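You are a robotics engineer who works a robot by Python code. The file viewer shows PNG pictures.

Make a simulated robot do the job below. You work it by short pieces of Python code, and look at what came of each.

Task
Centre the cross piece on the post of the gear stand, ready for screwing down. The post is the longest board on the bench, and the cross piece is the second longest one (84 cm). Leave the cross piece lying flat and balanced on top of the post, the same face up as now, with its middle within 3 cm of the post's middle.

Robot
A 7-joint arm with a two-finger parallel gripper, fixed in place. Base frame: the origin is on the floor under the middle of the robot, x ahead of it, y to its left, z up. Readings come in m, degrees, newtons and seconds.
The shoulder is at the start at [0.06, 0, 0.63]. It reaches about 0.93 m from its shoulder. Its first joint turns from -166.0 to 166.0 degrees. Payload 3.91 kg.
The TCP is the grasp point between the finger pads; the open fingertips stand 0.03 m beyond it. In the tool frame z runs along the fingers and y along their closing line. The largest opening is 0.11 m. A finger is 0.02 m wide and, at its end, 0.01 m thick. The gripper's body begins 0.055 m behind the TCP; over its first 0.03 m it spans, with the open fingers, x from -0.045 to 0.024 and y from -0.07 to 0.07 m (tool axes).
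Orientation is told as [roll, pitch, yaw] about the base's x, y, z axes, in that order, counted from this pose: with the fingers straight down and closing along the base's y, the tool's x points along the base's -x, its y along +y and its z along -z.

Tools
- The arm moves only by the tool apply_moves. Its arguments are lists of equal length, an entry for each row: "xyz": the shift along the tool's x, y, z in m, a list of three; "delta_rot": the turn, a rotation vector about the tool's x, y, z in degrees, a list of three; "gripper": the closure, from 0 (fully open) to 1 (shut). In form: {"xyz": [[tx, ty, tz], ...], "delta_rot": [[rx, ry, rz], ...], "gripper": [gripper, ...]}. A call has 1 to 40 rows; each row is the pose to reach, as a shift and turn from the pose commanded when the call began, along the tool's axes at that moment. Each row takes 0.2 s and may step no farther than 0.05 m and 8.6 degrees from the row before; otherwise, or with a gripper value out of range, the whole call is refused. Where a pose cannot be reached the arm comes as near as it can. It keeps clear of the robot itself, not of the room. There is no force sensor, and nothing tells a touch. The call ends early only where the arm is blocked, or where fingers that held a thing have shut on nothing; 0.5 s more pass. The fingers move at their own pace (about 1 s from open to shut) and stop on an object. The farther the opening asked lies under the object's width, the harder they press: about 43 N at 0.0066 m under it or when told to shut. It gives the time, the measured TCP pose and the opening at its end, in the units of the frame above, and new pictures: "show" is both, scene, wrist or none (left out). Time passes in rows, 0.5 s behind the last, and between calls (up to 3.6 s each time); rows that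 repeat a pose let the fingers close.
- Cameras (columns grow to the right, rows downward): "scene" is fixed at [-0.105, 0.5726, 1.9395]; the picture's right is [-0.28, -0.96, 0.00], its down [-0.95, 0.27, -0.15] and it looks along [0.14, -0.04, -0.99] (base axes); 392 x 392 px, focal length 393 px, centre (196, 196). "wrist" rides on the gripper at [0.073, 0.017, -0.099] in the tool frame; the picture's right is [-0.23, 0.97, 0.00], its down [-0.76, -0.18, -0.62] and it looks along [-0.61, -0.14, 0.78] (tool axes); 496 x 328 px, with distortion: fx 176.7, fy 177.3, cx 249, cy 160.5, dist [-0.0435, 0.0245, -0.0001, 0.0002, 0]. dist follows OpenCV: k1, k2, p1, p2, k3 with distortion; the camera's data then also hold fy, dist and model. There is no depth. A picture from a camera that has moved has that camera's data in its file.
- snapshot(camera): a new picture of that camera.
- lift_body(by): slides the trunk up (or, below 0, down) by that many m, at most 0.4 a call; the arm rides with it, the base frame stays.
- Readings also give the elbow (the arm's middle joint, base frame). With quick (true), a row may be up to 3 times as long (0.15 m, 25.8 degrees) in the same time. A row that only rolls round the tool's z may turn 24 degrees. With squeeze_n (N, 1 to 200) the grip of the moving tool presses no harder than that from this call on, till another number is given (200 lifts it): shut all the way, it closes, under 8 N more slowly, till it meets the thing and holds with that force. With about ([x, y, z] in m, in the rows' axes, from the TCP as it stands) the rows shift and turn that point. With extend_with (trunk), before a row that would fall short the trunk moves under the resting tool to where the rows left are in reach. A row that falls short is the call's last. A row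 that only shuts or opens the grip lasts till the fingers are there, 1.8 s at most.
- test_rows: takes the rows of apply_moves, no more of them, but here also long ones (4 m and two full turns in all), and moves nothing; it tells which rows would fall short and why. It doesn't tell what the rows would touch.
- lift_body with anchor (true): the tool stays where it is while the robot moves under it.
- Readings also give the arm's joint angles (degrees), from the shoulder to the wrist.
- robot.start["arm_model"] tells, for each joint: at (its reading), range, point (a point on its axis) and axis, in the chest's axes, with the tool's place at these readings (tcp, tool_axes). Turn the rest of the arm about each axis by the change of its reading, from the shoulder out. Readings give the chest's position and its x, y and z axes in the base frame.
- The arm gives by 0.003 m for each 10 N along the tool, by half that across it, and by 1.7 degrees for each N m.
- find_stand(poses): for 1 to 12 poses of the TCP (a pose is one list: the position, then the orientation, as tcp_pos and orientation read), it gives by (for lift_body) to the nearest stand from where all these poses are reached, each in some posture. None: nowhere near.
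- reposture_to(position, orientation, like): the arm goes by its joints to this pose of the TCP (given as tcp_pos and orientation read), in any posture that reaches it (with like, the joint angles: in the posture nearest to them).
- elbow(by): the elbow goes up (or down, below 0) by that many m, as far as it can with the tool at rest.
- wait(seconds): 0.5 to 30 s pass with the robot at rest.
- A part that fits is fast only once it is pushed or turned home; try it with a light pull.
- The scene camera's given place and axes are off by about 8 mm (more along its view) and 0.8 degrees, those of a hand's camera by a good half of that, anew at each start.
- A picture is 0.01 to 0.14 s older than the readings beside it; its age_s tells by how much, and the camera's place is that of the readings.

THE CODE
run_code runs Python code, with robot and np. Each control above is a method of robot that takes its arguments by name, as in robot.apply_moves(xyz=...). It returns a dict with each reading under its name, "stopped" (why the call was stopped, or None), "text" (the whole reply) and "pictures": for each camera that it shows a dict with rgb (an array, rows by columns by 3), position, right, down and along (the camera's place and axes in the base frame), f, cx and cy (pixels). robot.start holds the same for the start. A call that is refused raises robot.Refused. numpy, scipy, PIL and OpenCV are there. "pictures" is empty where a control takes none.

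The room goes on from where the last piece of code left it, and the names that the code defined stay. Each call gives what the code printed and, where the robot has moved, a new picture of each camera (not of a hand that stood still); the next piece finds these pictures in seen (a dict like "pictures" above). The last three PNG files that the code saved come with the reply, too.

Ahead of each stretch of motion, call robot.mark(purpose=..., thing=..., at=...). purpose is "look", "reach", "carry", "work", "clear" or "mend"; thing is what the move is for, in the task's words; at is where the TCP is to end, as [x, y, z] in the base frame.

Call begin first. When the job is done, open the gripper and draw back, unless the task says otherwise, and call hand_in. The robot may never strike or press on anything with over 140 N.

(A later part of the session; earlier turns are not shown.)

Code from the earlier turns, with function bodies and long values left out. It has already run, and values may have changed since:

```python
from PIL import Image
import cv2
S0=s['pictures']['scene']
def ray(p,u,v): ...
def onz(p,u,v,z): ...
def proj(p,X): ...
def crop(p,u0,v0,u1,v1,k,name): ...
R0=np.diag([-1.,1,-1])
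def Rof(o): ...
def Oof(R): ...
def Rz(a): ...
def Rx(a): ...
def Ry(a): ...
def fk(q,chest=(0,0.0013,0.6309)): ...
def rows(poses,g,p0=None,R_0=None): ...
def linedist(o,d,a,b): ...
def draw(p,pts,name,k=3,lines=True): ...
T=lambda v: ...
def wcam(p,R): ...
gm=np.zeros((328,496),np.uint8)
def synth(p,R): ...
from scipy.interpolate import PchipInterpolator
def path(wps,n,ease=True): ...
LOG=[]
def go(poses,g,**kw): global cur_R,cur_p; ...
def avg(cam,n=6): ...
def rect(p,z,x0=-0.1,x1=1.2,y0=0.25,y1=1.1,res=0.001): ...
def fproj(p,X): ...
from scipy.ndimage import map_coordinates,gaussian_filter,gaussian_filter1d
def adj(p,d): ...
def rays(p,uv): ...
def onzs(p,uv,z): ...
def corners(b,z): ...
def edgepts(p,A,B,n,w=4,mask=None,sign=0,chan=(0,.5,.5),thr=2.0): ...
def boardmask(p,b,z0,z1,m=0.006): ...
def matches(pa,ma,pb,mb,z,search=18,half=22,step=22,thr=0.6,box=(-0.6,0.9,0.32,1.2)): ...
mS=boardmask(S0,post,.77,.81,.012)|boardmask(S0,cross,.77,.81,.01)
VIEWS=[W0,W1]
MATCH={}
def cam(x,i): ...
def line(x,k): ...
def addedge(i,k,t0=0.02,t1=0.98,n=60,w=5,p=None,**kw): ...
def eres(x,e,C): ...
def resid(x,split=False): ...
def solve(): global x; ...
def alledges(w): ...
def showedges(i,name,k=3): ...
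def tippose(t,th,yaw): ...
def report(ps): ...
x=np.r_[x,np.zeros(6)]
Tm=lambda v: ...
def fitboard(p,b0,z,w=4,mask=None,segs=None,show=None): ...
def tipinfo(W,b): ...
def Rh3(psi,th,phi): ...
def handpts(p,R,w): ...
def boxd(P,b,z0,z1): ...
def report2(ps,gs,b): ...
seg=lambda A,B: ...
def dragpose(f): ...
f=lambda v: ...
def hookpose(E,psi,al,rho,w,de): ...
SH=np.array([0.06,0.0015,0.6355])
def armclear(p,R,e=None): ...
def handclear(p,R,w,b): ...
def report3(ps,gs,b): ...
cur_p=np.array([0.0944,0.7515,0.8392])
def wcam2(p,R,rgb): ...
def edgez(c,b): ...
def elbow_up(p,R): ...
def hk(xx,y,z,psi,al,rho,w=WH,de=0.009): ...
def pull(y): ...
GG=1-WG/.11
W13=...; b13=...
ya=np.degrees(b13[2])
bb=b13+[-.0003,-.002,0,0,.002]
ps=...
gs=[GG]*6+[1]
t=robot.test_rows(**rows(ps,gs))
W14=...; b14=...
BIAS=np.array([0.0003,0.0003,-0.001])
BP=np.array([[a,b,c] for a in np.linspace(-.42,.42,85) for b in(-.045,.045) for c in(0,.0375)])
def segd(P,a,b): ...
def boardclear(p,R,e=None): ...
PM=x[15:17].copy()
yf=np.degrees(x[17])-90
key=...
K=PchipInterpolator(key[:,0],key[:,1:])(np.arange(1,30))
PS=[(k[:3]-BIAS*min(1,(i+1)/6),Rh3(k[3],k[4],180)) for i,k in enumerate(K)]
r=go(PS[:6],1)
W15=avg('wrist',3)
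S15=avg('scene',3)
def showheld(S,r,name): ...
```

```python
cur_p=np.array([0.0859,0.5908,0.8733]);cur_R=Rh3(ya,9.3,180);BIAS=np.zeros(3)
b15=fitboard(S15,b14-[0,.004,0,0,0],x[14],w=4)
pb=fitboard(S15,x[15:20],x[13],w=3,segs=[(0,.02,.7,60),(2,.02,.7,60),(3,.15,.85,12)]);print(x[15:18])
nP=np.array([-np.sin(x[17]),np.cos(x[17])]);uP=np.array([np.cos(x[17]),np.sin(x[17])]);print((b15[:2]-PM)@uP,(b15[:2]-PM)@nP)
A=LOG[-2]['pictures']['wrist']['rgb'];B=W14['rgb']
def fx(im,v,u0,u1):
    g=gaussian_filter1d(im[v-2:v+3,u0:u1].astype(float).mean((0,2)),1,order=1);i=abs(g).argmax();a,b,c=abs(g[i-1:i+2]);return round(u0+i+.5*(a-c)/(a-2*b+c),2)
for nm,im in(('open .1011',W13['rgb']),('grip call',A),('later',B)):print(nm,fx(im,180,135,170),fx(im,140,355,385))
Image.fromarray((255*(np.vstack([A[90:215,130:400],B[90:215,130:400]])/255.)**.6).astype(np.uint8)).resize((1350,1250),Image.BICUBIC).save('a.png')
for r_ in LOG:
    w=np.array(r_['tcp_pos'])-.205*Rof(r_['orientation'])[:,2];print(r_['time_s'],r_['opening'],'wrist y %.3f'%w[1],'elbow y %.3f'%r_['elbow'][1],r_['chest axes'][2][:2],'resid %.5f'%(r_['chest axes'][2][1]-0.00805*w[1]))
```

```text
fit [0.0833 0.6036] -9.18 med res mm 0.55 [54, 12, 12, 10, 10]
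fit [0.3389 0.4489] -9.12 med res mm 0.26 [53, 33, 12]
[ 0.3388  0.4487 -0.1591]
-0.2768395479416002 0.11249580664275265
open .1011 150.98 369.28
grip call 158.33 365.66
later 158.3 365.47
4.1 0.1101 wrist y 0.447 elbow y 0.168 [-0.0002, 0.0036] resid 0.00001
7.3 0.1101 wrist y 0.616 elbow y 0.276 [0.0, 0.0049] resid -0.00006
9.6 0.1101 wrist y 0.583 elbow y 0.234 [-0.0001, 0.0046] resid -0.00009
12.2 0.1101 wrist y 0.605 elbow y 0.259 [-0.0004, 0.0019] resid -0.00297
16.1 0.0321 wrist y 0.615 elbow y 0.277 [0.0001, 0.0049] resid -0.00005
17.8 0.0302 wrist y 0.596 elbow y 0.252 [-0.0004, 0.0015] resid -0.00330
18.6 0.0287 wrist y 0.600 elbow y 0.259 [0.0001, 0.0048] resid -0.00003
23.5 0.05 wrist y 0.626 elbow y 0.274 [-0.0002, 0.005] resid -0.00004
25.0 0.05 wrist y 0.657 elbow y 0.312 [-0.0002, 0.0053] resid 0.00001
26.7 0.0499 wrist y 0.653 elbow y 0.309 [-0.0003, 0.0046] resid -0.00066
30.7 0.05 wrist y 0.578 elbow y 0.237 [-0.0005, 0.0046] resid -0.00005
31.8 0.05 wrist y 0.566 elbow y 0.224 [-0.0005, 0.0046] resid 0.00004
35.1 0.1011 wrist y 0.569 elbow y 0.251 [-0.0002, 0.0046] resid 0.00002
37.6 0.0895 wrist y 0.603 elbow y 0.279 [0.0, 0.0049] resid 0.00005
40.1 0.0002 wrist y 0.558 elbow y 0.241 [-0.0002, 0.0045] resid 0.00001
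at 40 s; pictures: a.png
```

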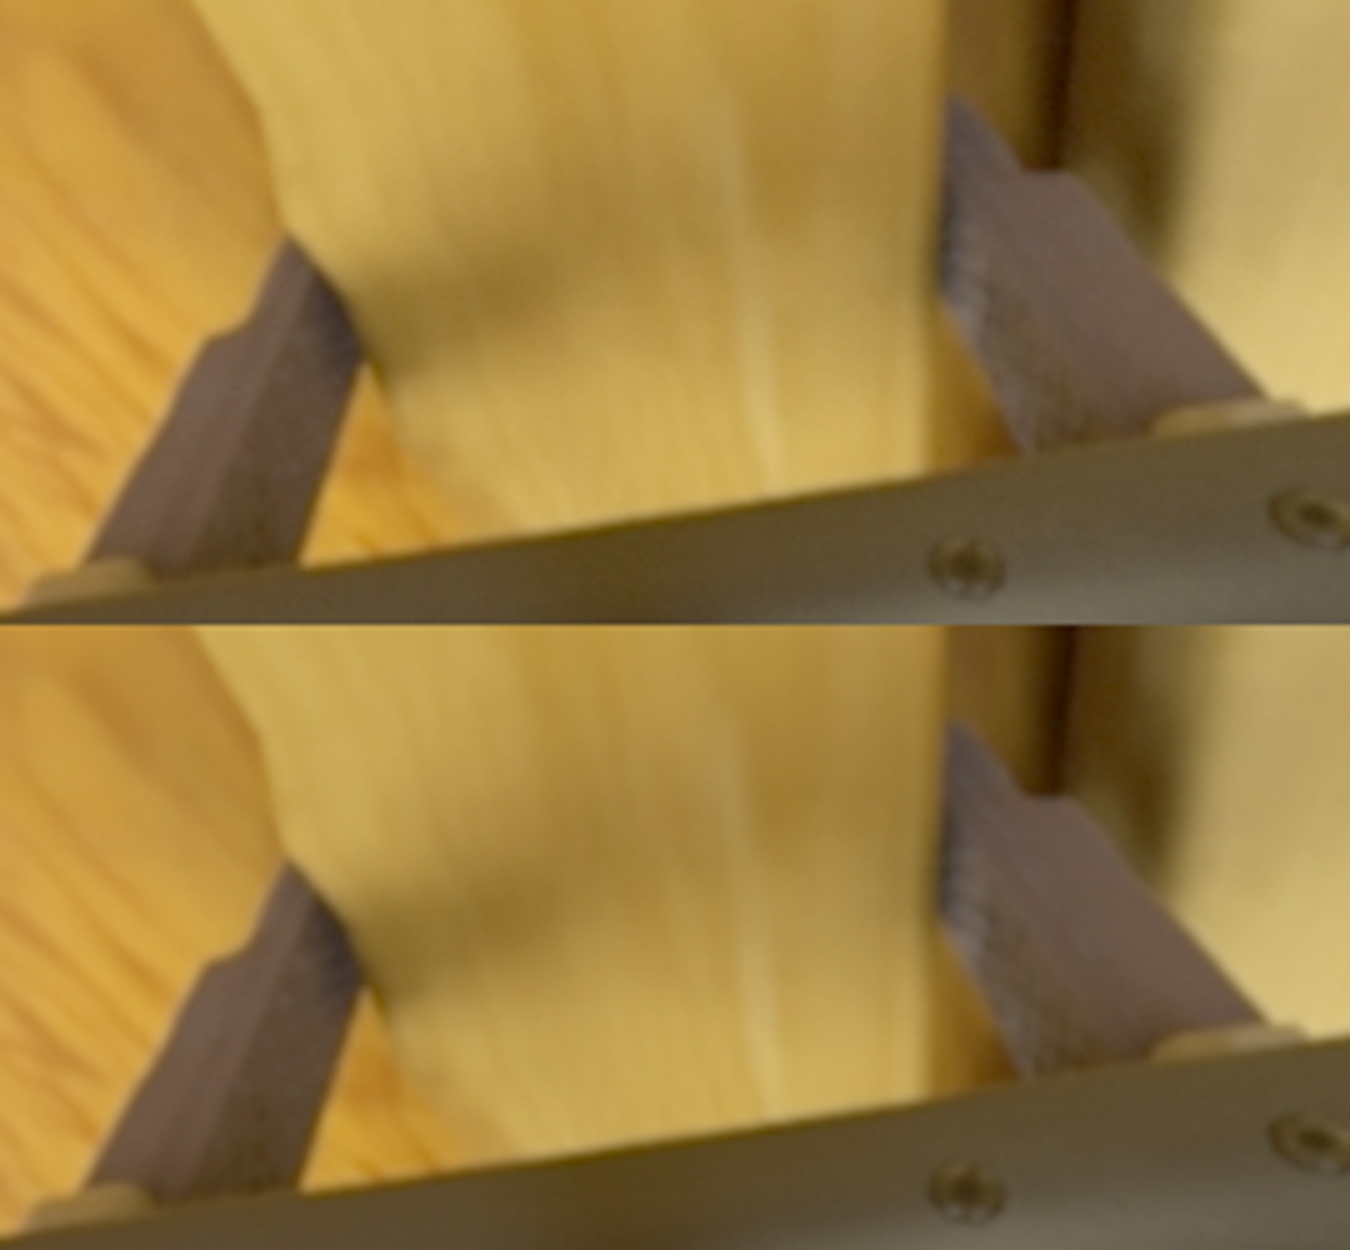

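```python
ya=np.degrees(b15[2]);SG=0.31;TAU=40
ub=np.array([np.cos(b15[2]),np.sin(b15[2]),0]);nb=np.array([-ub[1],ub[0],0]);Bc=np.array([b15[0],b15[1]-.001,0.])
def Rt3(yaw,roll,tau): return Rz(yaw)@Rx(roll)@Ry(-tau)@Rz(180)@R0
GG=1-.098/.11
d0=cur_p-Bc
key=np.array([[0,d0@ub,d0@nb,cur_p[2],9.3,0],[2,.025,-.011,.874,8.6,5],[6,.135,-.005,.872,5,23],[9,.225,-.001,.866,1.6,36],[11,.265,0,.860,.4,40],[12,.277,0,.855,0,41]])
K=PchipInterpolator(key[:,0],key[:,1:])(np.arange(1,13));ps=[(Bc+k[0]*ub+k[1]*nb+[0,0,k[2]],Rt3(ya,k[3],k[4])) for k in K]
report3(ps,[GG]*12,b15)
t=robot.test_rows(**rows(ps,GG));print(t['text'])
if t['text'].startswith('every') and max(elbow_up(*a)[2] for a in ps)<.718:
    robot.mark(purpose='mend',thing='cross piece',at=(Bc+SG*ub+[0,0,.816]).tolist())
    r=go(ps,GG)
    W16=avg('wrist',3);S16=avg('scene',3)
    c=wcam2(cur_p,cur_R,W16['rgb']);C=corners(np.r_[Bc[:2],b15[2],.84,.089],.815);P=corners(x[15:20],x[13])
    draw(c,[np.linspace((C[0]+C[1])/2+.25*ub,C[1],10),np.linspace((C[3]+C[2])/2+.25*ub,C[2],10),C[[1,2]],np.linspace((P[3]+P[2])/2,P[2],20),P[[1,2]],np.linspace((P[0]+P[1])/2,P[1],20)]+[[cur_p+cur_R@[a,sg*r['opening']/2,.028] for a in(-.01,.01)] for sg in(1,-1)],'a.png')
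    crop(S16,0,0,392,392,3,'b.png')
```

```text
[0.0937 0.5896 0.8738] D 0.711 upper 0.099 fore 0.162 fing 0.0240 body 0.1063 cam-bench 0.056 post 0.021
[0.1062 0.5878 0.874 ] D 0.712 upper 0.096 fore 0.160 fing 0.0241 body 0.1043 cam-bench 0.056 post 0.021
[0.1259 0.5854 0.8738] D 0.713 upper 0.092 fore 0.156 fing 0.0238 body 0.1011 cam-bench 0.056 post 0.021
[0.1537 0.5825 0.8734] D 0.714 upper 0.088 fore 0.151 fing 0.0232 body 0.0967 cam-bench 0.056 post 0.021
[0.1852 0.5794 0.8728] D 0.715 upper 0.083 fore 0.144 fing 0.0226 body 0.0916 cam-bench 0.056 post 0.022
[0.2158 0.5762 0.872 ] D 0.716 upper 0.079 fore 0.138 fing 0.0223 body 0.0862 cam-bench 0.056 post 0.022
[0.2465 0.5727 0.8706] D 0.715 upper 0.076 fore 0.133 fing 0.0218 body 0.0800 cam-bench 0.056 post 0.023
[0.278  0.5691 0.8685] D 0.714 upper 0.074 fore 0.127 fing 0.0209 body 0.0728 cam-bench 0.056 post 0.022
[0.3052 0.5657 0.866 ] D 0.713 upper 0.073 fore 0.121 fing 0.0197 body 0.0665 cam-bench 0.055 post 0.022
[0.3273 0.5629 0.8634] D 0.712 upper 0.072 fore 0.117 fing 0.0180 body 0.0612 cam-bench 0.053 post 0.020
[0.3449 0.5604 0.86  ] D 0.710 upper 0.073 fore 0.114 fing 0.0156 body 0.0561 cam-bench 0.051 post 0.018
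[0.3567 0.5584 0.855 ] D 0.708 upper 0.074 fore 0.111 fing 0.0109 body 0.0500 cam-bench 0.047 post 0.014
every row is in reach
time_s: 43.7
tcp_pos: [0.3558, 0.5607, 0.8528]
orientation: [-0.2, 40.9, 170.8]
opening: 0.0985
joint angles: [-75.6, 40.0, -4.1, 37.3, -37.8, 94.3, -104.0]
elbow: [0.1305, 0.2585, 0.8992]
joints allow a turn about the tool's z of: [290.0, -70.0]
trunk travel left (down, up): [-0.19, 0.0]
chest position: [0.0014, 0.0026, 0.6359]
chest axes: [[1.0, 0.0, -0.0007], [0.0, 1.0, -0.0046], [0.0007, 0.0046, 1.0]]
cmd [0.3567 0.5584 0.855 ] [  0.     41.    170.821]
at 44 s; pictures: scene, wrist, a.png, b.png
```

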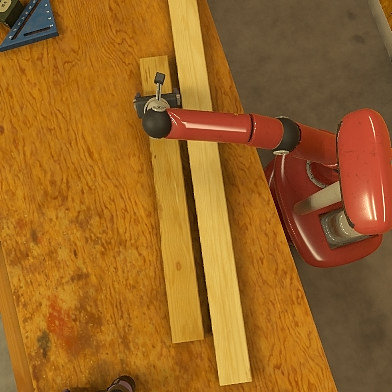

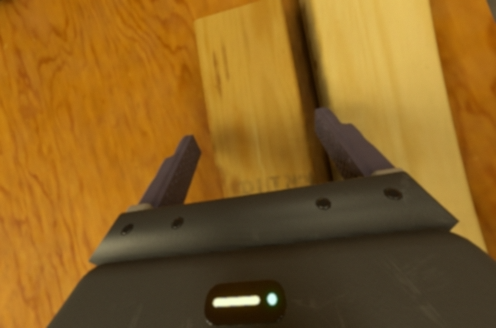

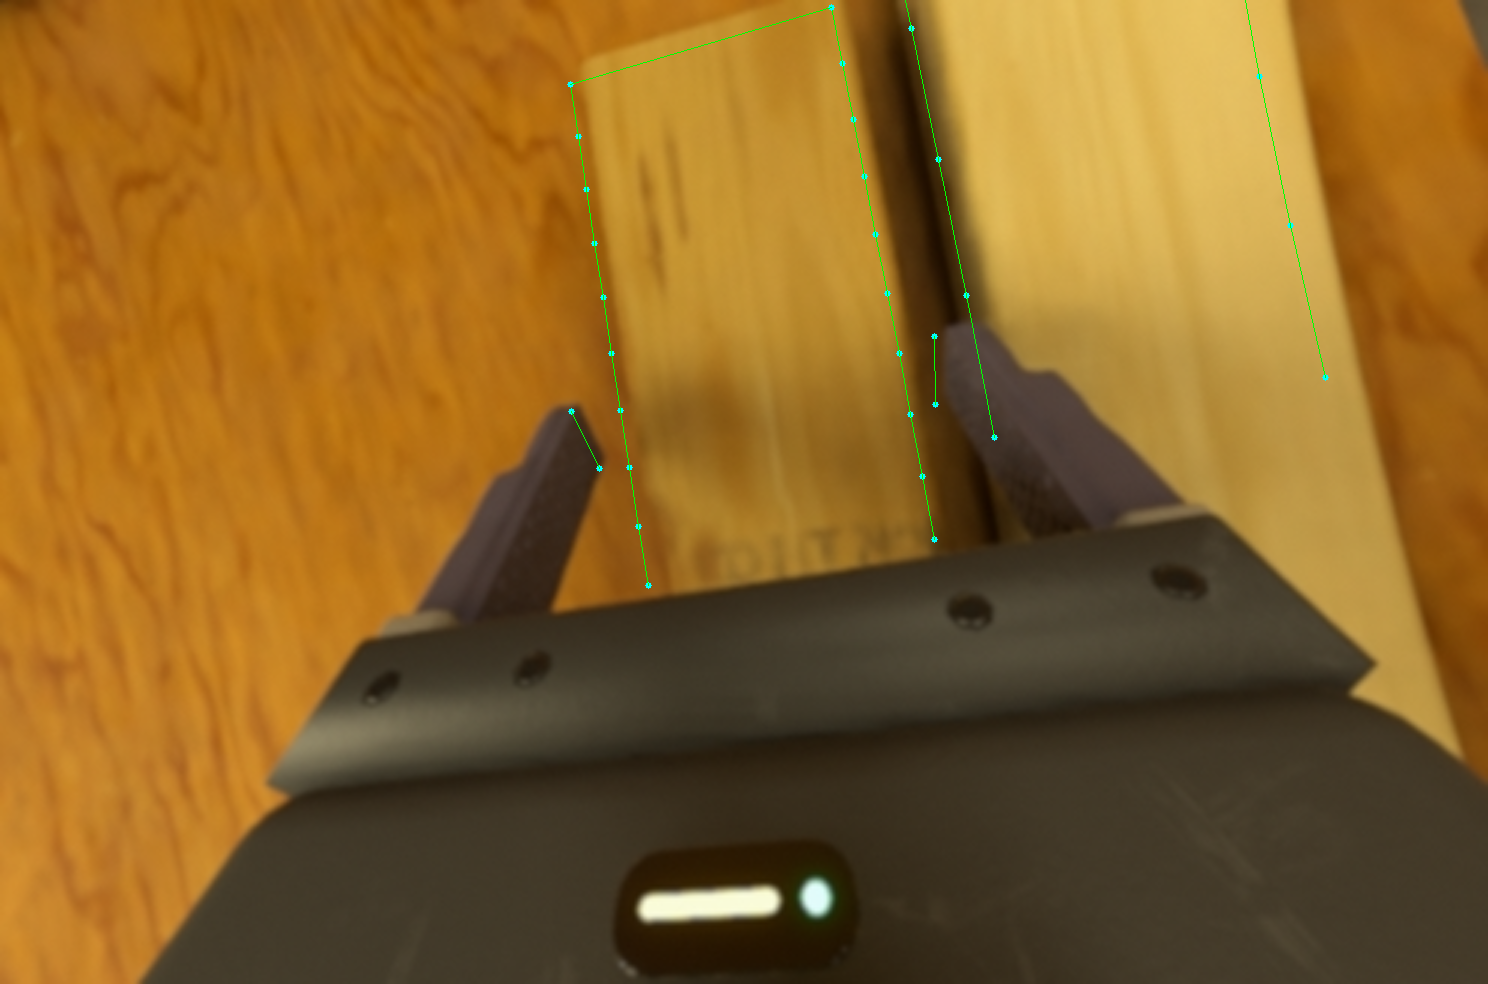

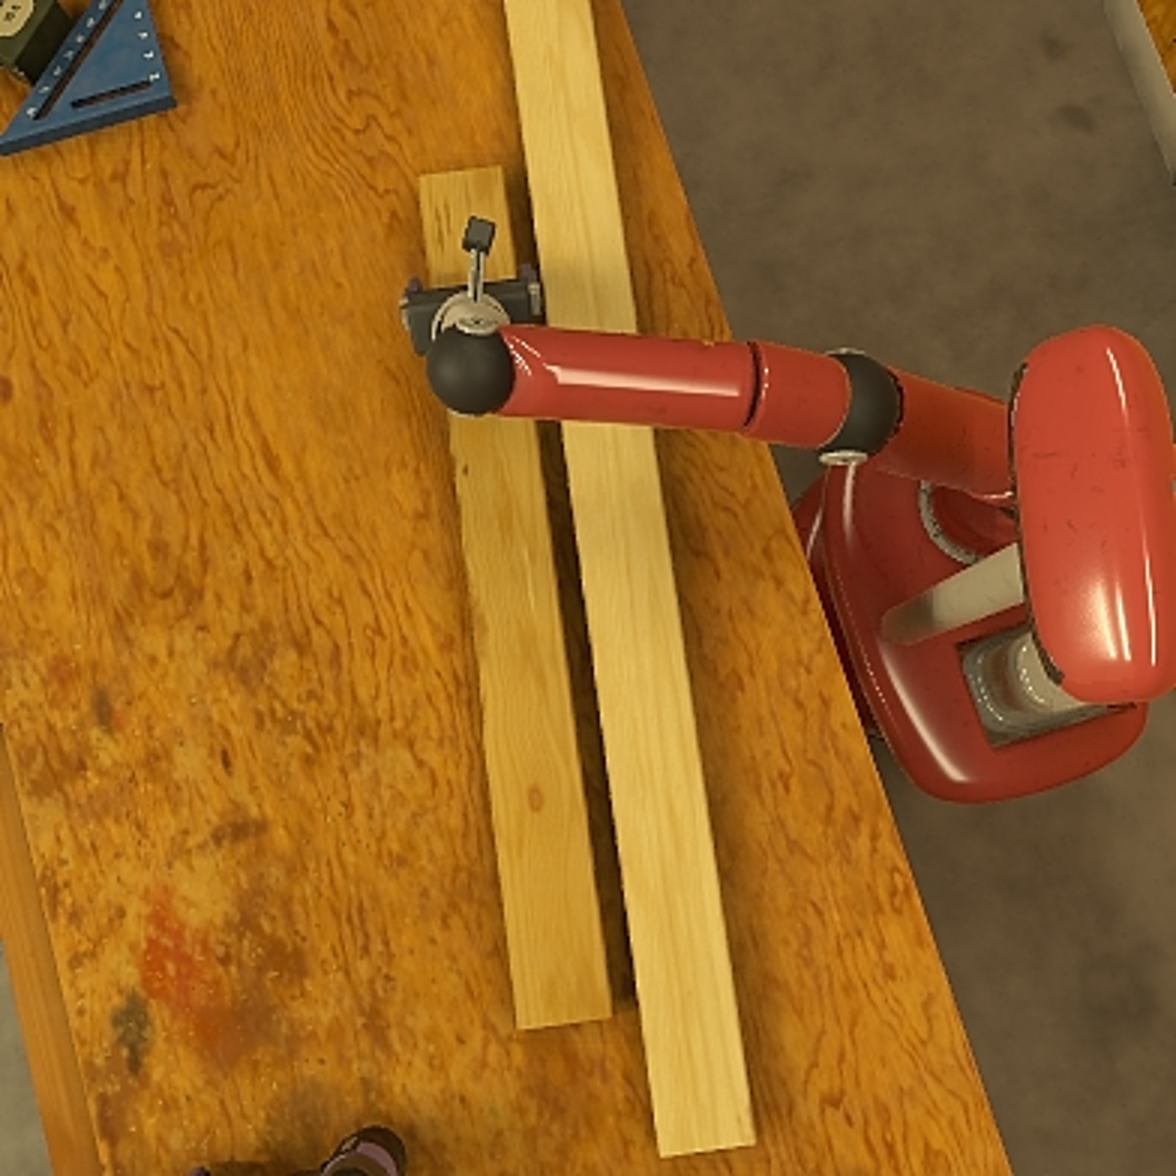

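```python
BIAS=np.array([-0.0003,0.0021,-0.0018])
ps=[(Bc+s_*ub+[0,0,z]-BIAS,Rt3(ya,0,tau)) for s_,z,tau in((.281,.849,40.9),(.288,.841,40.6),(.297,.831,40.3),(.305,.822,40.1),(.309,.8175,40),(.31,.816,40))]
ps.append(ps[-1]);gs=[GG]*6+[1]
robot.mark(purpose='mend',thing='cross piece',at=ps[-1][0].tolist())
r=go(ps,gs);W17=r['pictures']['wrist']
u3=np.r_[uP,0];n3=np.r_[nP,0];O3=np.r_[PM,0];ZB=0.7796;TH=0.0378
GB=np.array([SG,0,0.816-ZB])      # TCP in board frame (origin: middle of its underside)
Rrel=Ry(-TAU)@Rz(180)@R0
T0=Bc-0.42*ub+[0,0,ZB]
def frompivot(T,beta,gam):
    Rb=Rz(ya-beta)@Ry(-gam);return T+Rb@(GB+[.42,0,0])-BIAS,Rb@Rrel
if r['stopped'] is None and r['opening']>.08:
    ps=[frompivot(T0,np.degrees(h*.2/.73),np.degrees(h/.73)) for h in(.002,.005,.009,.013,.016)]
    robot.mark(purpose='carry',thing='cross piece',at=(O3-.31*n3+[0,0,.854]).tolist())
    r=go(ps,1);W18a=r['pictures']['wrist'];W18=avg('wrist',3)
    Image.fromarray(np.vstack([W17['rgb'][:210,100:420],W18['rgb'][:210,100:420]])).resize((960,1260),Image.BICUBIC).save('a.png')
```

```text
time_s: 46.1
tcp_pos: [0.3886, 0.553, 0.8156]
orientation: [0.0, 39.7, 170.9]
opening: 0.0889
joint angles: [-72.2, 38.1, -3.6, 46.7, -36.6, 86.6, -101.9]
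elbow: [0.1425, 0.2473, 0.9086]
joints allow a turn about the tool's z of: [290.0, -70.0]
trunk travel left (down, up): [-0.19, 0.0]
chest position: [0.0009, 0.0041, 0.6348]
chest axes: [[1.0, 0.0, -0.0011], [0.0, 1.0, -0.0048], [0.0011, 0.0048, 1.0]]
cmd [0.3896 0.5511 0.8178] [  0.     40.    170.821]
time_s: 47.6
tcp_pos: [0.3878, 0.5491, 0.8304]
orientation: [0.1, 40.8, 170.7]
opening: 0.0889
joint angles: [-72.8, 37.9, -4.0, 44.8, -37.6, 88.4, -102.7]
elbow: [0.137, 0.2461, 0.9076]
joints allow a turn about the tool's z of: [290.0, -70.0]
trunk travel left (down, up): [-0.19, 0.0]
chest position: [0.0012, 0.0043, 0.6348]
chest axes: [[1.0, -0.0001, -0.0016], [0.0001, 1.0, -0.0051], [0.0016, 0.0051, 1.0]]
cmd [0.3881 0.5481 0.8338] [  0.      41.2558 170.5698]
at 48 s; pictures: scene, wrist, a.png
```

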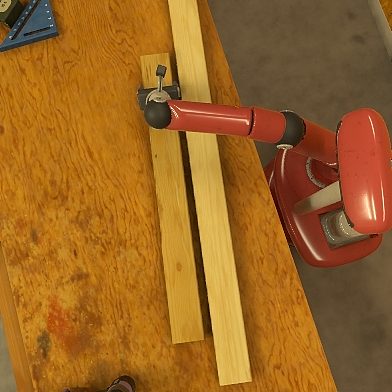

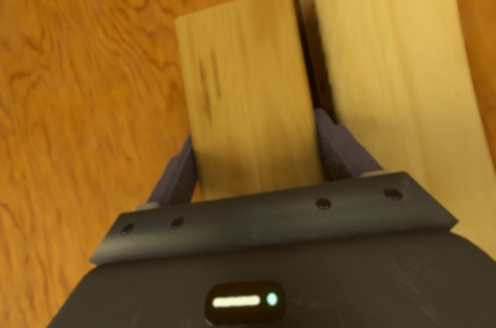

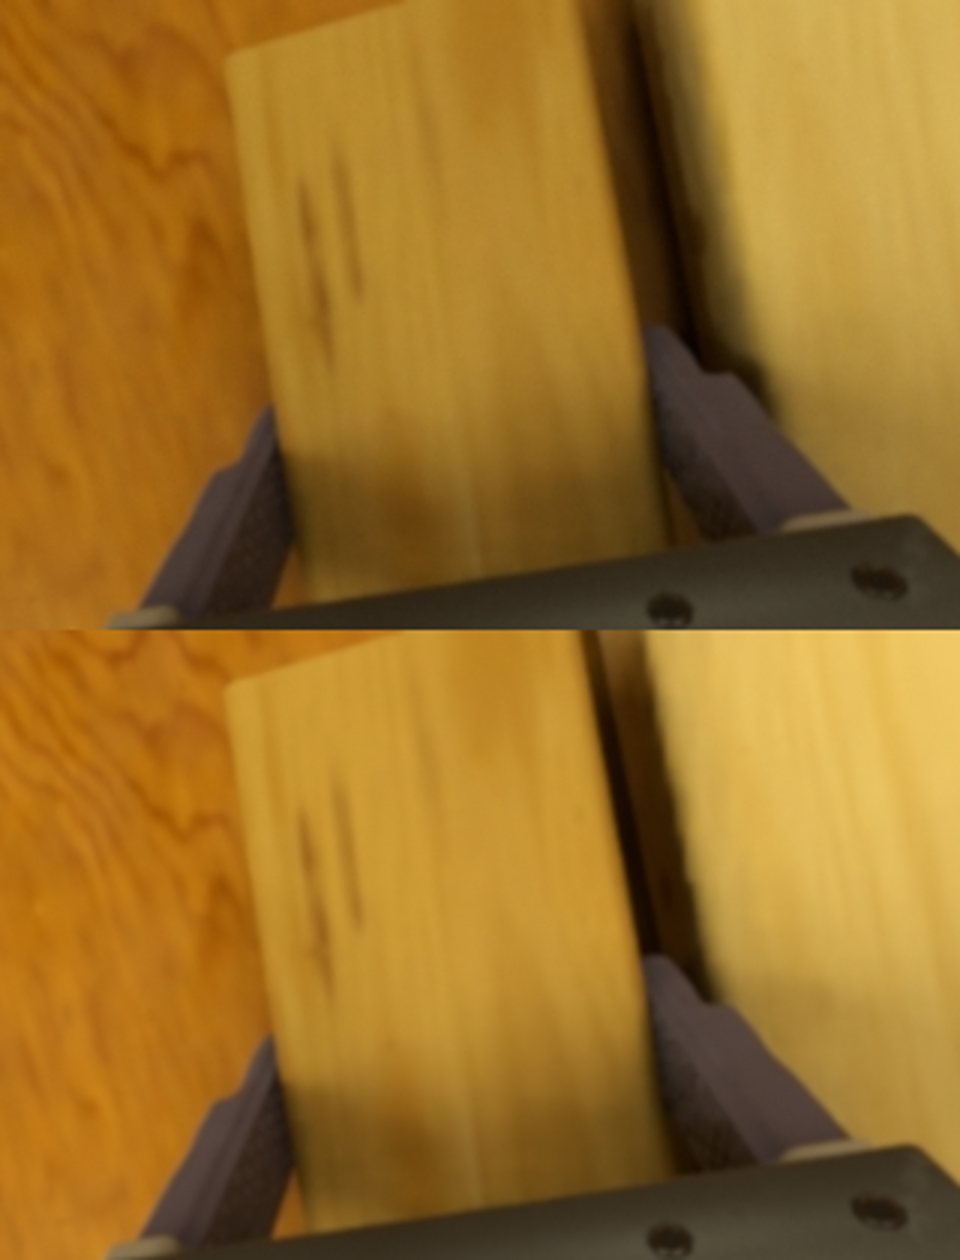

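```python
def slip(W):
    f=lambda im:(lambda g:(gaussian_filter(g,1)-gaussian_filter(g,5)).astype(np.float32))(np.log(im[...,1].astype(float)+5))
    a,b=f(W17['rgb']),f(W['rgb']);out=[]
    for v0,v1,u0,u1 in((40,125,193,228),(10,35,178,205)):
        m=min(v0,14);c=cv2.matchTemplate(b[v0-m:v1+m,u0-m:u1+m],a[v0:v1,u0:u1],cv2.TM_CCOEFF_NORMED);c=cv2.resize(c,None,fx=9,fy=9,interpolation=cv2.INTER_CUBIC);i,j=np.unravel_index(c.argmax(),c.shape);out.append([(j-4)/9-m,(i-4)/9-m,c.max()])
    return np.array(out).round(2).tolist()
print(slip(W18a),slip(W18))
LG=.42+SG;uT0=(T0-O3)@u3;ZT=ZB+TH
def fromedge(nG,zG,nT,zT,uT=uT0):
    gam=np.arcsin((zG-zT)/LG);beta=np.arcsin((nT-nG)/LG/np.cos(gam))
    Rb=Rz(np.degrees(x[17]-beta))@Ry(-np.degrees(gam))
    Tn=O3+u3*uT+n3*(nT+.0445)+[0,0,ZT+zT]
    return Tn+Rb@(GB+[.42,.0445,0])-BIAS,Rb@Rrel
nT0=(T0-O3)@n3-.089;nG0=(cur_p+BIAS-O3)@n3-.089;print(nT0,nG0,fromedge(nG0,.016-TH,nT0,-TH)[0],cur_p)
key=np.array([[0,nG0,.016-TH],[1,nG0-.001,.019-TH],[5,.011,.003],[9,-.001,.023],[12,-.016,.033],[16,-.035,.034],[20,-.053,.031],[21,-.055,.030]])
K=PchipInterpolator(key[:,0],key[:,1:])(np.arange(1,22));ps=[]
for nG,zG in K:
    nT=max(nT0,TH*(-nG)/(zG-.001)) if nG<0 else nT0
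    ps.append(fromedge(nG,zG,nT,-TH));print('%.3f %.3f %.3f'%(nG,zG,nT),ps[-1][0],Oof(ps[-1][1]).round(1),np.round(np.array(armclear(ps[-1][0]+BIAS,ps[-1][1]),object)[[0,2,3]].astype(float),3))
t=robot.test_rows(**rows(ps,1));print(t['text'])
if t['text'].startswith('every') and abs(slip(W18)[0][1])<2:
    r=go(ps,1)
    W19=avg('wrist',2);S19=avg('scene',2);print(slip(W19))
    def showheld(S,r,name):
        c=cam(x,-1);c['rgb']=S['rgb'];p,R=np.array(r['tcp_pos']),Rof(r['orientation']);Rb=R@Rrel.T;o=p-Rb@GB
        print('middle by hand: u %.4f n %.4f z %.4f'%((o-O3)@u3,(o-O3)@n3,o[2]))
        draw(c,[np.array([[-.42,-.043,TH],[.42,-.043,TH],[.42,.043,TH],[-.42,.043,TH],[-.42,-.043,TH]])@Rb.T+o,corners(x[15:20],x[13])[[2,3,0,1]]],name)
    showheld(S19,r,'b.png')
```

```text
[[-0.22, -0.56, 1.0], [-0.44, 0.0, 0.98]] [[-0.22, -0.56, 1.0], [0.22, -0.33, 0.98]]
0.022965445013607685 0.01897646911121109 [0.3884 0.548  0.8338] [0.3881 0.5481 0.8338]
0.018 -0.019 0.023 [0.3881 0.5471 0.8368] [  0.   41.5 170.5] [0.698 0.086 0.107]
0.017 -0.014 0.023 [0.3876 0.5458 0.8413] [  0.   41.8 170.4] [0.699 0.087 0.109]
0.015 -0.009 0.023 [0.3869 0.5442 0.8469] [  0.   42.3 170.3] [0.7   0.087 0.111]
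0.013 -0.003 0.023 [0.3861 0.5425 0.8529] [ -0.   42.8 170.1] [0.701 0.088 0.114]
0.011 0.003 0.023 [0.3853 0.5405 0.8585] [ -0.   43.2 169.9] [0.702 0.088 0.117]
0.009 0.008 0.023 [0.3845 0.5382 0.8638] [  0.   43.6 169.8] [0.702 0.09  0.12 ]
0.006 0.014 0.023 [0.3835 0.5355 0.8691] [ -0.   44.  169.5] [0.702 0.091 0.123]
0.003 0.019 0.023 [0.3825 0.5324 0.8741] [ -0.   44.4 169.3] [0.702 0.094 0.126]
-0.001 0.023 0.023 [0.3815 0.529  0.8785] [ -0.   44.8 169. ] [0.702 0.097 0.13 ]
-0.005 0.027 0.023 [0.3804 0.5246 0.8827] [  0.   45.1 168.6] [0.7   0.101 0.134]
-0.011 0.031 0.023 [0.3791 0.5195 0.8865] [ -0.   45.4 168.2] [0.698 0.106 0.138]
-0.016 0.033 0.023 [0.378  0.5144 0.8884] [ -0.   45.6 167.8] [0.696 0.111 0.142]
-0.021 0.033 0.024 [0.3772 0.5096 0.8889] [ -0.   45.6 167.3] [0.693 0.116 0.144]
-0.026 0.034 0.030 [0.3763 0.5049 0.8892] [ -0.   45.6 166.5] [0.691 0.12  0.146]
-0.030 0.034 0.035 [0.3754 0.5003 0.8894] [ -0.   45.6 165.7] [0.689 0.124 0.148]
-0.035 0.034 0.040 [0.3743 0.4958 0.8894] [ -0.   45.6 165. ] [0.687 0.127 0.15 ]
-0.040 0.034 0.046 [0.373  0.491  0.8891] [  0.   45.6 164.1] [0.684 0.131 0.151]
-0.045 0.033 0.053 [0.3715 0.486  0.8884] [ -0.   45.6 163.1] [0.682 0.134 0.152]
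-0.050 0.032 0.061 [0.3699 0.4816 0.8874] [  0.   45.5 162.2] [0.68  0.137 0.153]
-0.053 0.031 0.067 [0.3686 0.4783 0.8864] [ -0.   45.4 161.4] [0.678 0.139 0.153]
-0.055 0.030 0.072 [0.3676 0.4764 0.8854] [ -0.   45.3 160.8] [0.677 0.14  0.153]
every row is in reach
time_s: 52.2
tcp_pos: [0.3669, 0.4757, 0.8841]
orientation: [0.3, 45.1, 161.5]
opening: 0.0889
joint angles: [-76.0, 27.9, -7.2, 54.6, -41.8, 94.6, -96.3]
elbow: [0.1118, 0.1994, 0.9475]
joints allow a turn about the tool's z of: [280.0, -80.0]
trunk travel left (down, up): [-0.19, 0.0]
chest position: [0.0008, 0.0039, 0.6348]
chest axes: [[1.0, 0.0001, -0.0009], [-0.0001, 1.0, -0.0044], [0.0009, 0.0044, 1.0]]
cmd [0.3676 0.4764 0.8854] [ -0.      45.3291 160.8453]
[[-0.44, -0.44, 1.0], [-0.78, 0.44, 0.96]]
middle by hand: u -0.2778 n 0.0818 z 0.8203
at 52 s; pictures: scene, wrist, b.png
```

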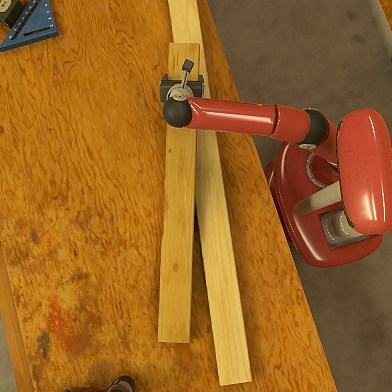

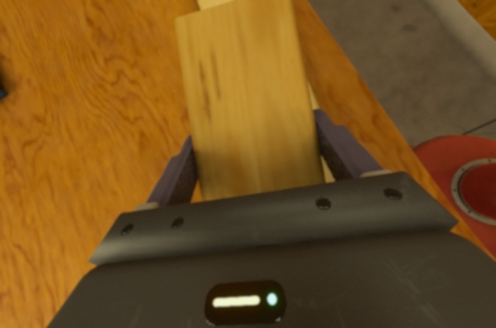

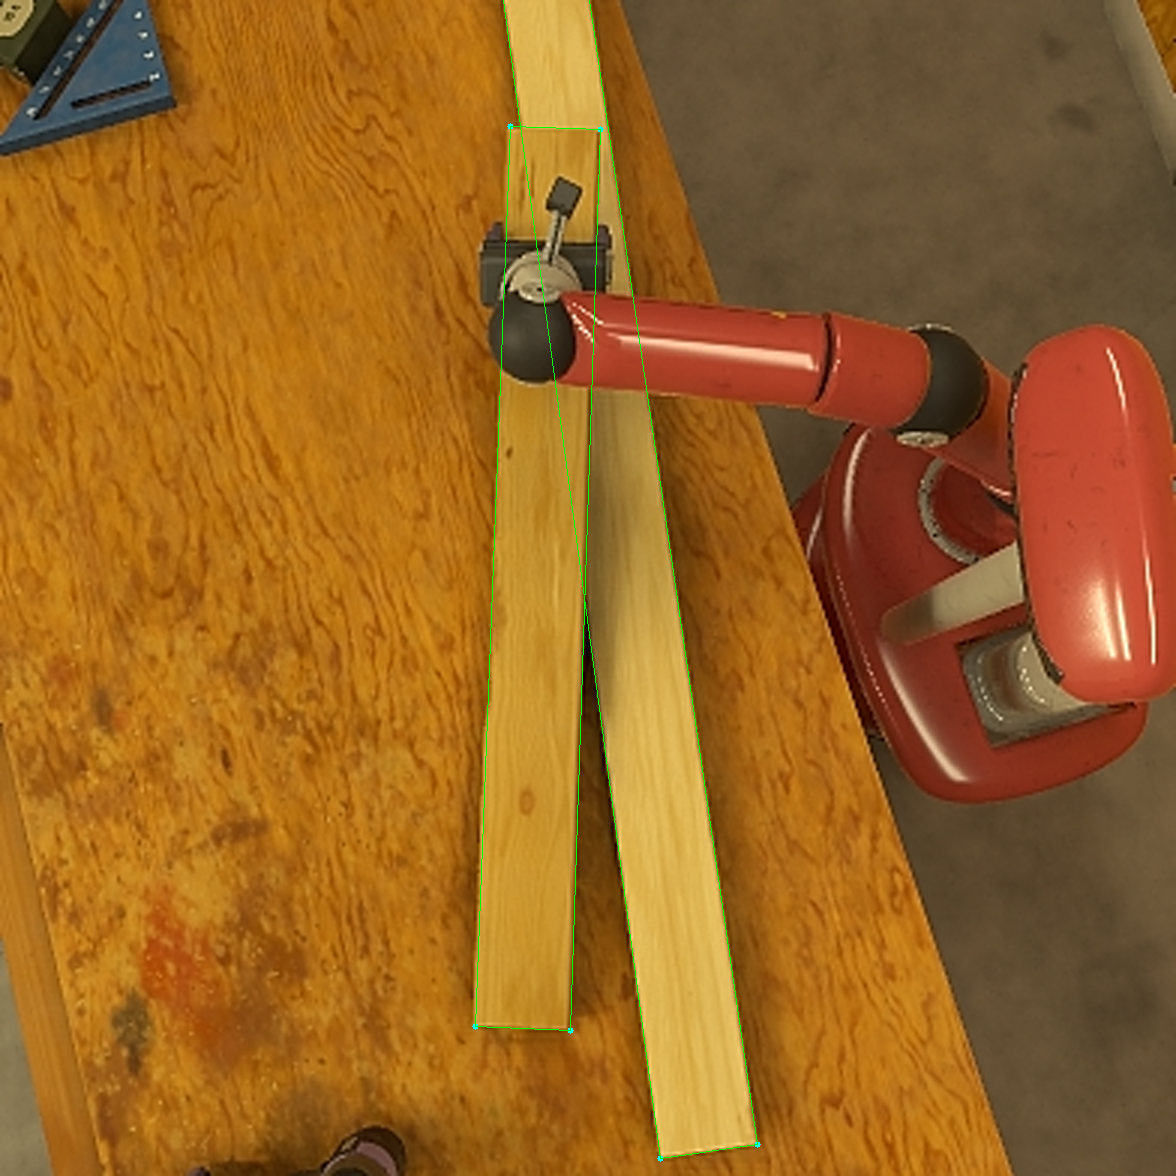

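```python
def frommid(u,n,beta,dz=0.,tau=TAU):
    Rb=Rz(np.degrees(x[17])-beta);R=Rb@Ry(-tau)@Rz(180)@R0;cp_=np.array([0,0,.014])
    return O3+u3*u+n3*n+[0,0,ZT+dz]+Rb@(GB+Rrel@cp_)-R@cp_-BIAS,R
key=np.array([[0,-.055,.030,.072],[1,-.057,.0292,.071],[4,-.071,.023,.069],[7,-.085,.013,.068],[9,-.091,.006,.068],[11,-.094,.0005,.068]])
K=PchipInterpolator(key[:,0],key[:,1:])(np.arange(1,12))
ps=[fromedge(nG,zG,nT,max(-TH,zG*nT/nG),uT0+du) for (nG,zG,nT),du in zip(K,[0,0,0,0,0,0,0,.001,.002,.005,.009])]
p,R=ps[-1];Rb=R@Rrel.T;o=p+BIAS-Rb@GB-O3;u_,n_=o@u3,o@n3;be0=np.degrees(x[17]-np.arctan2(Rb[1,0],Rb[0,0]));print(u_,n_,be0)
N=20;v=np.minimum(1,np.minimum((np.arange(N)+2)/5,(N-np.arange(N))/6));v/=v.sum();U0=u_;UF=-0.005
for i in range(N):
    be=be0+(26-be0)*((i+1)/N)**2.2;du=v[i]*(UF-U0);u_+=du;n_-=du*np.tan(np.radians(be))*0.9
    ps.append(frommid(u_,n_,be,-.0003))
print(u_,n_,be)
for p,R in ps[::3]:print(p,Oof(R).round(1),np.round(np.array(armclear(p+BIAS,R),object)[[0,2,3]].astype(float),3))
t=robot.test_rows(**rows(ps,1));print(t['text'])
if t['text'].startswith('every'):
    r=go(ps,1)
    W20=avg('wrist',4);S20=avg('scene',3);print(slip(W20));showheld(S20,r,'b.png')
    b20=fitboard(S20,[*(O3+u3*u_+n3*n_)[:2],x[17]-np.radians(be),.84,.087],ZT+TH,w=6);print((b20[:2]-PM)@uP,(b20[:2]-PM)@nP)
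    pb=fitboard(S20,x[15:20],x[13],w=3,segs=[(0,.02,.7,60),(2,.02,.7,60),(3,.15,.85,12)])
```

```text
-0.2682783465225935 0.06268492818947878 12.821709196294563
-0.005000000000000027 -0.007931837386793535 26.0
[0.3675 0.4743 0.8847] [  0.   45.2 160.7] [0.675 0.142 0.154]
[0.3662 0.4601 0.8785] [ -0.   43.6 159.8] [0.664 0.155 0.157]
[0.3642 0.4459 0.8686] [  0.   41.8 158.8] [0.652 0.168 0.156]
[0.3679 0.4371 0.8587] [ -0.   40.4 158.2] [0.643 0.175 0.152]
[0.387  0.4289 0.8553] [  0.  40. 158.] [0.642 0.177 0.151]
[0.429  0.4096 0.8553] [ -0.   40.  157.4] [0.643 0.179 0.15 ]
[0.4727 0.3854 0.8553] [  0.   40.  156.3] [0.647 0.181 0.15 ]
[0.5146 0.3569 0.8553] [ -0.   40.  154.5] [0.652 0.184 0.151]
[0.5541 0.3233 0.8553] [  0.  40. 152.] [0.657 0.186 0.151]
[0.5833 0.2882 0.8553] [ -0.   40.  148.8] [0.661 0.191 0.153]
[0.5865 0.2612 0.8553] [  0.   40.  144.9] [0.656 0.199 0.156]
every row is in reach
time_s: 58.9
tcp_pos: [0.5843, 0.2623, 0.8528]
orientation: [0.0, 39.5, 145.7]
opening: 0.0889
joint angles: [-48.0, 24.9, -15.2, 63.1, -30.7, 78.7, -108.3]
elbow: [0.1936, 0.1335, 0.9616]
joints allow a turn about the tool's z of: [320.0, -70.0]
trunk travel left (down, up): [-0.19, 0.0]
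chest position: [0.0013, 0.002, 0.6356]
chest axes: [[1.0, 0.0001, -0.0015], [-0.0001, 1.0, -0.0033], [0.0015, 0.0033, 1.0]]
cmd [0.5865 0.2612 0.8553] [  0.      40.     144.8833]
[[-0.33, -0.44, 0.97], [-1.33, -0.22, 0.97]]
middle by hand: u -0.0089 n -0.0131 z 0.8191
fit [0.3307 0.4389] -34.18 med res mm 0.4 [50, 0, 12, 0, 10]
-0.006481511132163192 -0.010919579263938951
fit [0.3388 0.4486] -9.11 med res mm 0.28 [57, 32, 12]
at 59 s; pictures: scene, wrist, b.png
```

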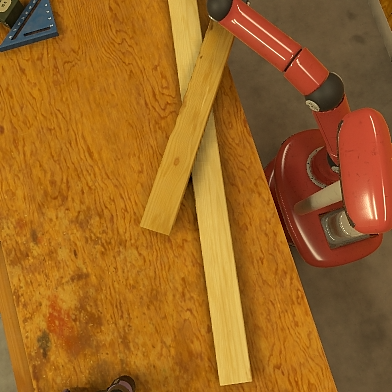

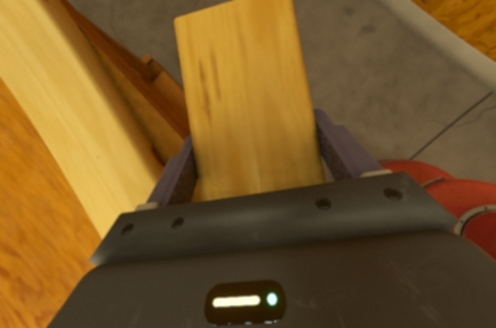

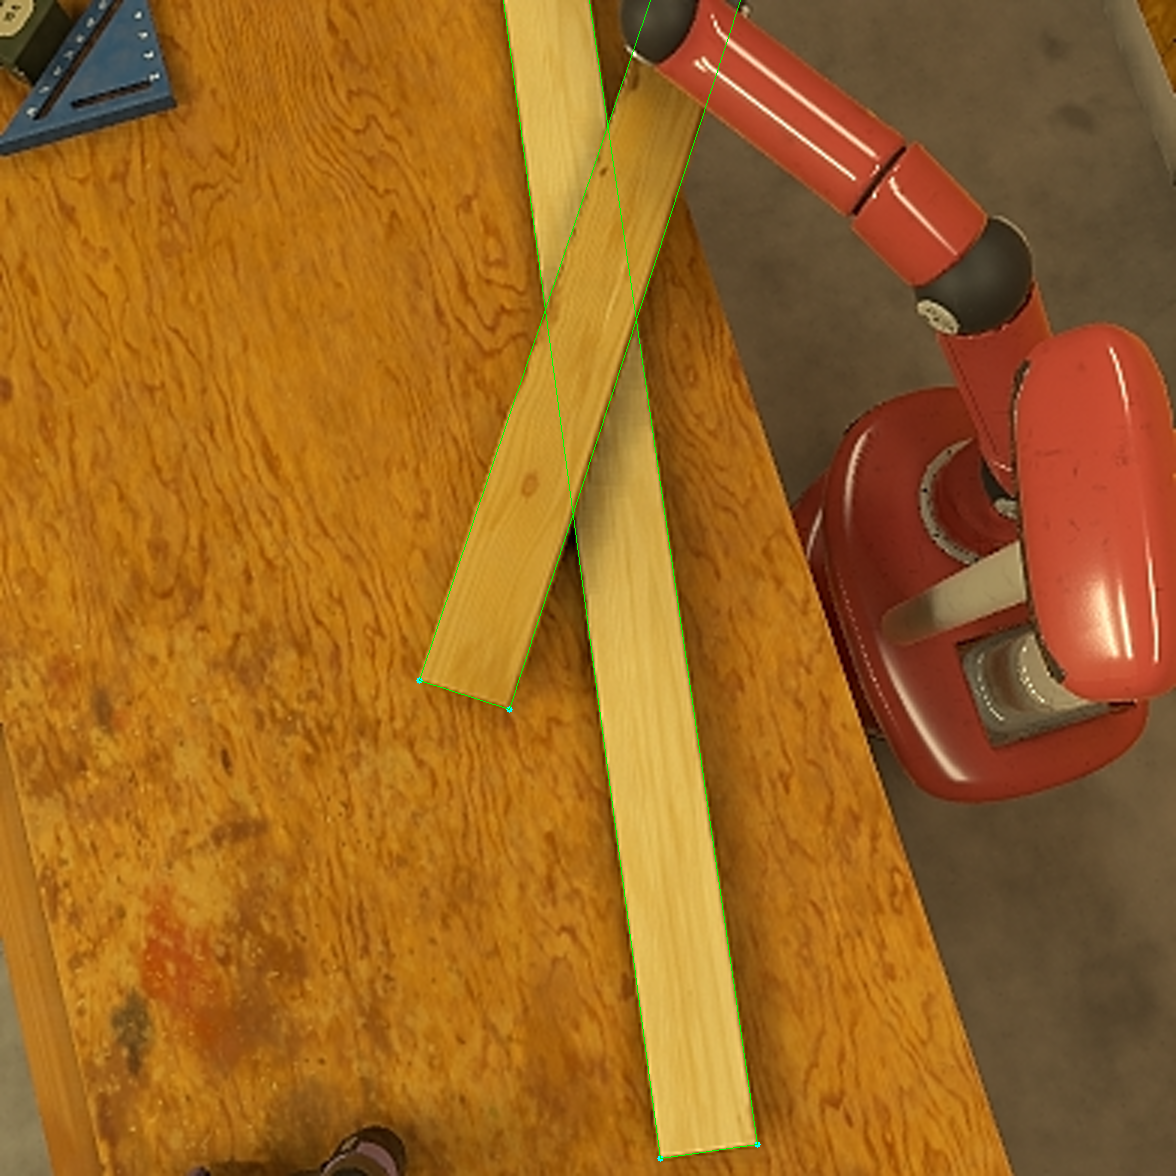

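```python
xold=x.copy()
def line(x,k):
    if k=='bench':return np.array([-0.6,x[25]-.6*x[26],x[12]]),np.array([0.75,x[25]+.75*x[26],x[12]])
    c=corners(x[15:20],x[14] if k in('p1','p3') else x[13]) if k[0]=='p' else corners(x[20:25],x[14]);i=int(k[1]);return c[i],c[(i+1)%4]
gm2=cv2.dilate(gm,np.ones((9,31),np.uint8))
for W,b in((W13,b13),(W15,b15),(W16,b15)):
    VIEWS.append(W);x=np.r_[x,np.zeros(6)];i=len(VIEWS)-1;c=cam(x,i)
    m=gm2|boardmask(c,x[15:20],.78,.817,.012)|boardmask(c,b,.78,.817,.012)
    MATCH[i]=matches(c,m,cam(x,-1),mS,x[12],search=8,thr=0.7);print(len(MATCH[i]))
solve()
xn=x.copy();x=xold.copy()
cn,co=adj(S0,xn[:6]),adj(S0,xold[:6])
PMn=onzs(co,fproj(cn,np.r_[xn[15:17],xn[14]]),xold[14])[0];print('post middle in working frame',PMn,(PMn[:2]-PM)@uP,(PMn[:2]-PM)@nP)
UF=float((PMn[:2]-PM)@uP)
def swing(be):
    f=(be-26)/(90.5-26)
    return frommid(-.005+(UF+.001+.005)*min(1,f*2),-.0079*(1-f**2),be,-.0003,TAU-16*f)
N=24;tt=np.arange(1,N+1)/N;tt=.25*tt+.75*(3*tt**2-2*tt**3);PS=[swing(26+64.5*a) for a in tt]
for (p,R),a in list(zip(PS,tt))[1::2]:
    w,e,D=elbow_up(p,R);Rb=Rz(np.degrees(x[17])-26-64.5*a);P=BP@Rb.T+O3+UF*u3+[0,0,ZT]
    print(p,Oof(R).round(1),'D %.3f'%D,e,'arm %.3f'%(min(segd(P,SH,e),segd(P,e,w))-.053),'j6 %.0f'%(np.degrees(np.arccos((w-e)@R[:,2]/.3508))-6))
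print(robot.test_rows(**rows(PS+[(PS[-1][0]-.12*PS[-1][1][:,2],PS[-1][1])],1))['text'])
```

```text
4
23
19
cost 79.0434925339773 940
scene [-0.0035  0.0089 -0.0044 -0.0008 -0.0007  0.016 ] wrist [-0.0039  0.0024 -0.001  -0.0023  0.0084 -0.0062]
z [0.7803 0.8155 0.8179] [0.0013 0.0014 0.0013]
post [ 0.3351  0.4472 -0.1622  1.6352  0.0882] -9.292003054941699 [0.0023 0.0007 0.0017 0.0056 0.0003]
cross [0.0928 0.8257 0.0496 0.8404 0.0857] 2.8434822219506293 [0.0009 0.0012 0.0019 0.0023 0.0004]
edge [ 0.3155 -0.0011] [ 0.     -0.0002  0.0002  0.0003  0.0004  0.0017 -0.0004 -0.      0.0007
 -0.0006  0.0004 -0.0008 -0.0001 -0.0006 -0.0003  0.0002  0.0001 -0.0002
 -0.0005  0.0009 -0.0001 -0.0007 -0.0004 -0.0005  0.0002  0.0003 -0.0005
  0.0004  0.0002 -0.0001  0.0003 -0.     -0.0001  0.0002 -0.0002 -0.0004]
post middle in working frame [0.3337 0.4495 0.8171] -0.005210390896097895 -4.845601165575273e-05
[0.5793 0.2512 0.8554] [ -0.   39.4 142.6] D 0.651 [0.2036 0.115  0.9628] arm 0.099 j6 82
[0.5659 0.2345 0.8555] [  0.   38.4 138.6] D 0.643 [0.1952 0.1061 0.9693] arm 0.102 j6 83
[0.5462 0.2138 0.8557] [  0.   37.1 133.3] D 0.632 [0.1831 0.0943 0.9773] arm 0.106 j6 86
[0.5204 0.1917 0.856 ] [ -0.   35.6 127. ] D 0.619 [0.1675 0.0805 0.986 ] arm 0.110 j6 89
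[0.4892 0.171  0.8562] [  0.   33.8 120. ] D 0.603 [0.1488 0.0656 0.9941] arm 0.114 j6 92
[0.4539 0.1538 0.8564] [  0.   32.  112.6] D 0.586 [0.1281 0.0503 1.001 ] arm 0.118 j6 95
[0.4165 0.1415 0.8567] [ -0.   30.2 105.3] D 0.570 [0.1064 0.0353 1.0061] arm 0.122 j6 98
[0.3794 0.1345 0.8569] [ 0.  28.4 98.3] D 0.554 [0.0859 0.0209 1.0091] arm 0.124 j6 101
[0.3453 0.1322 0.8571] [-0.  26.9 92. ] D 0.541 [0.068  0.0079 1.0104] arm 0.126 j6 104
[0.3165 0.1334 0.8572] [ 0.  25.6 86.7] D 0.531 [ 0.0543 -0.0033  1.0104] arm 0.127 j6 106
[0.295  0.1361 0.8573] [-0.  24.6 82.7] D 0.525 [ 0.0452 -0.0117  1.01  ] arm 0.127 j6 108
[0.2826 0.1384 0.8574] [ 0.  24.  80.4] D 0.521 [ 0.0405 -0.0166  1.0096] arm 0.123 j6 108
would fall short: row 25 (row 25: joint 6 at its end (1 is at the shoulder); short by 0.055 m and 0.0 degrees; no clear posture reaches the last pose from here; it does with the tool turned by [-2.0, -14.0, 6.0] degrees about the base axes; with extend_with the robot looks for a place from which the rows are in reach)
at 59 s; pictures: scene, wrist
```

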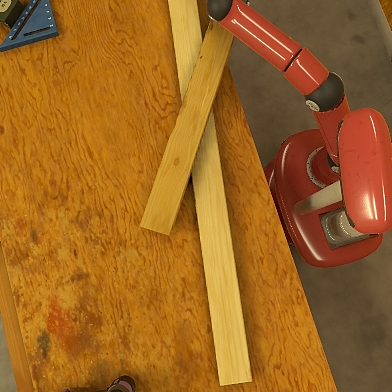

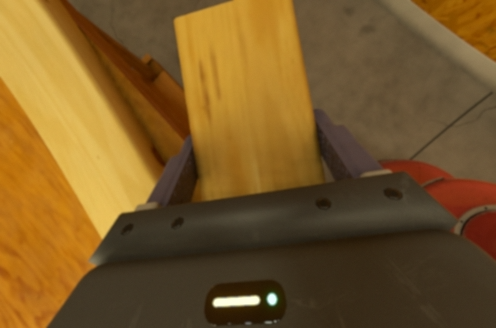

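```python
robot.mark(purpose='carry',thing='cross piece',at=PS[-1][0].tolist())
r=go(PS,1)
W21=avg('wrist',2);S21=avg('scene',3)
b21=fitboard(S21,[*PMn[:2],x[17]-np.radians(90),.84,.087],ZT+TH,w=6,segs=[(0,.02,.55,40),(2,.02,.3,10),(2,.75,.98,20),(3,.15,.85,12),(1,.15,.85,12)],show='b.png');print((b21[:2]-PMn[:2])@uP,(b21[:2]-PMn[:2])@nP)
pb=fitboard(S21,x[15:20],x[13],w=3,segs=[(0,.02,.7,60),(2,.02,.7,60),(3,.15,.85,12)])
```

```text
time_s: 64.0
tcp_pos: [0.2818, 0.1387, 0.8538]
orientation: [0.0, 25.0, 81.4]
opening: 0.0889
joint angles: [-59.9, -9.7, -13.7, 100.6, -17.1, 109.0, -37.3]
elbow: [0.0528, -0.0275, 1.0103]
joints allow a turn about the tool's z of: [210.0, -140.0]
trunk travel left (down, up): [-0.19, 0.0]
chest position: [0.0011, 0.0022, 0.6346]
chest axes: [[1.0, 0.0, -0.0003], [0.0, 1.0, -0.0022], [0.0003, 0.0022, 1.0]]
cmd [0.2826 0.1384 0.8574] [ 0.     24.     80.3833]
fit [0.3266 0.4476] -98.17 med res mm 0.88 [40, 8, 20, 12, 3]
-0.006649450541837121 -0.0029876390408987022
fit [0.3388 0.4487] -9.11 med res mm 0.27 [54, 31, 12]
at 64 s; pictures: scene, wrist, b.png
```

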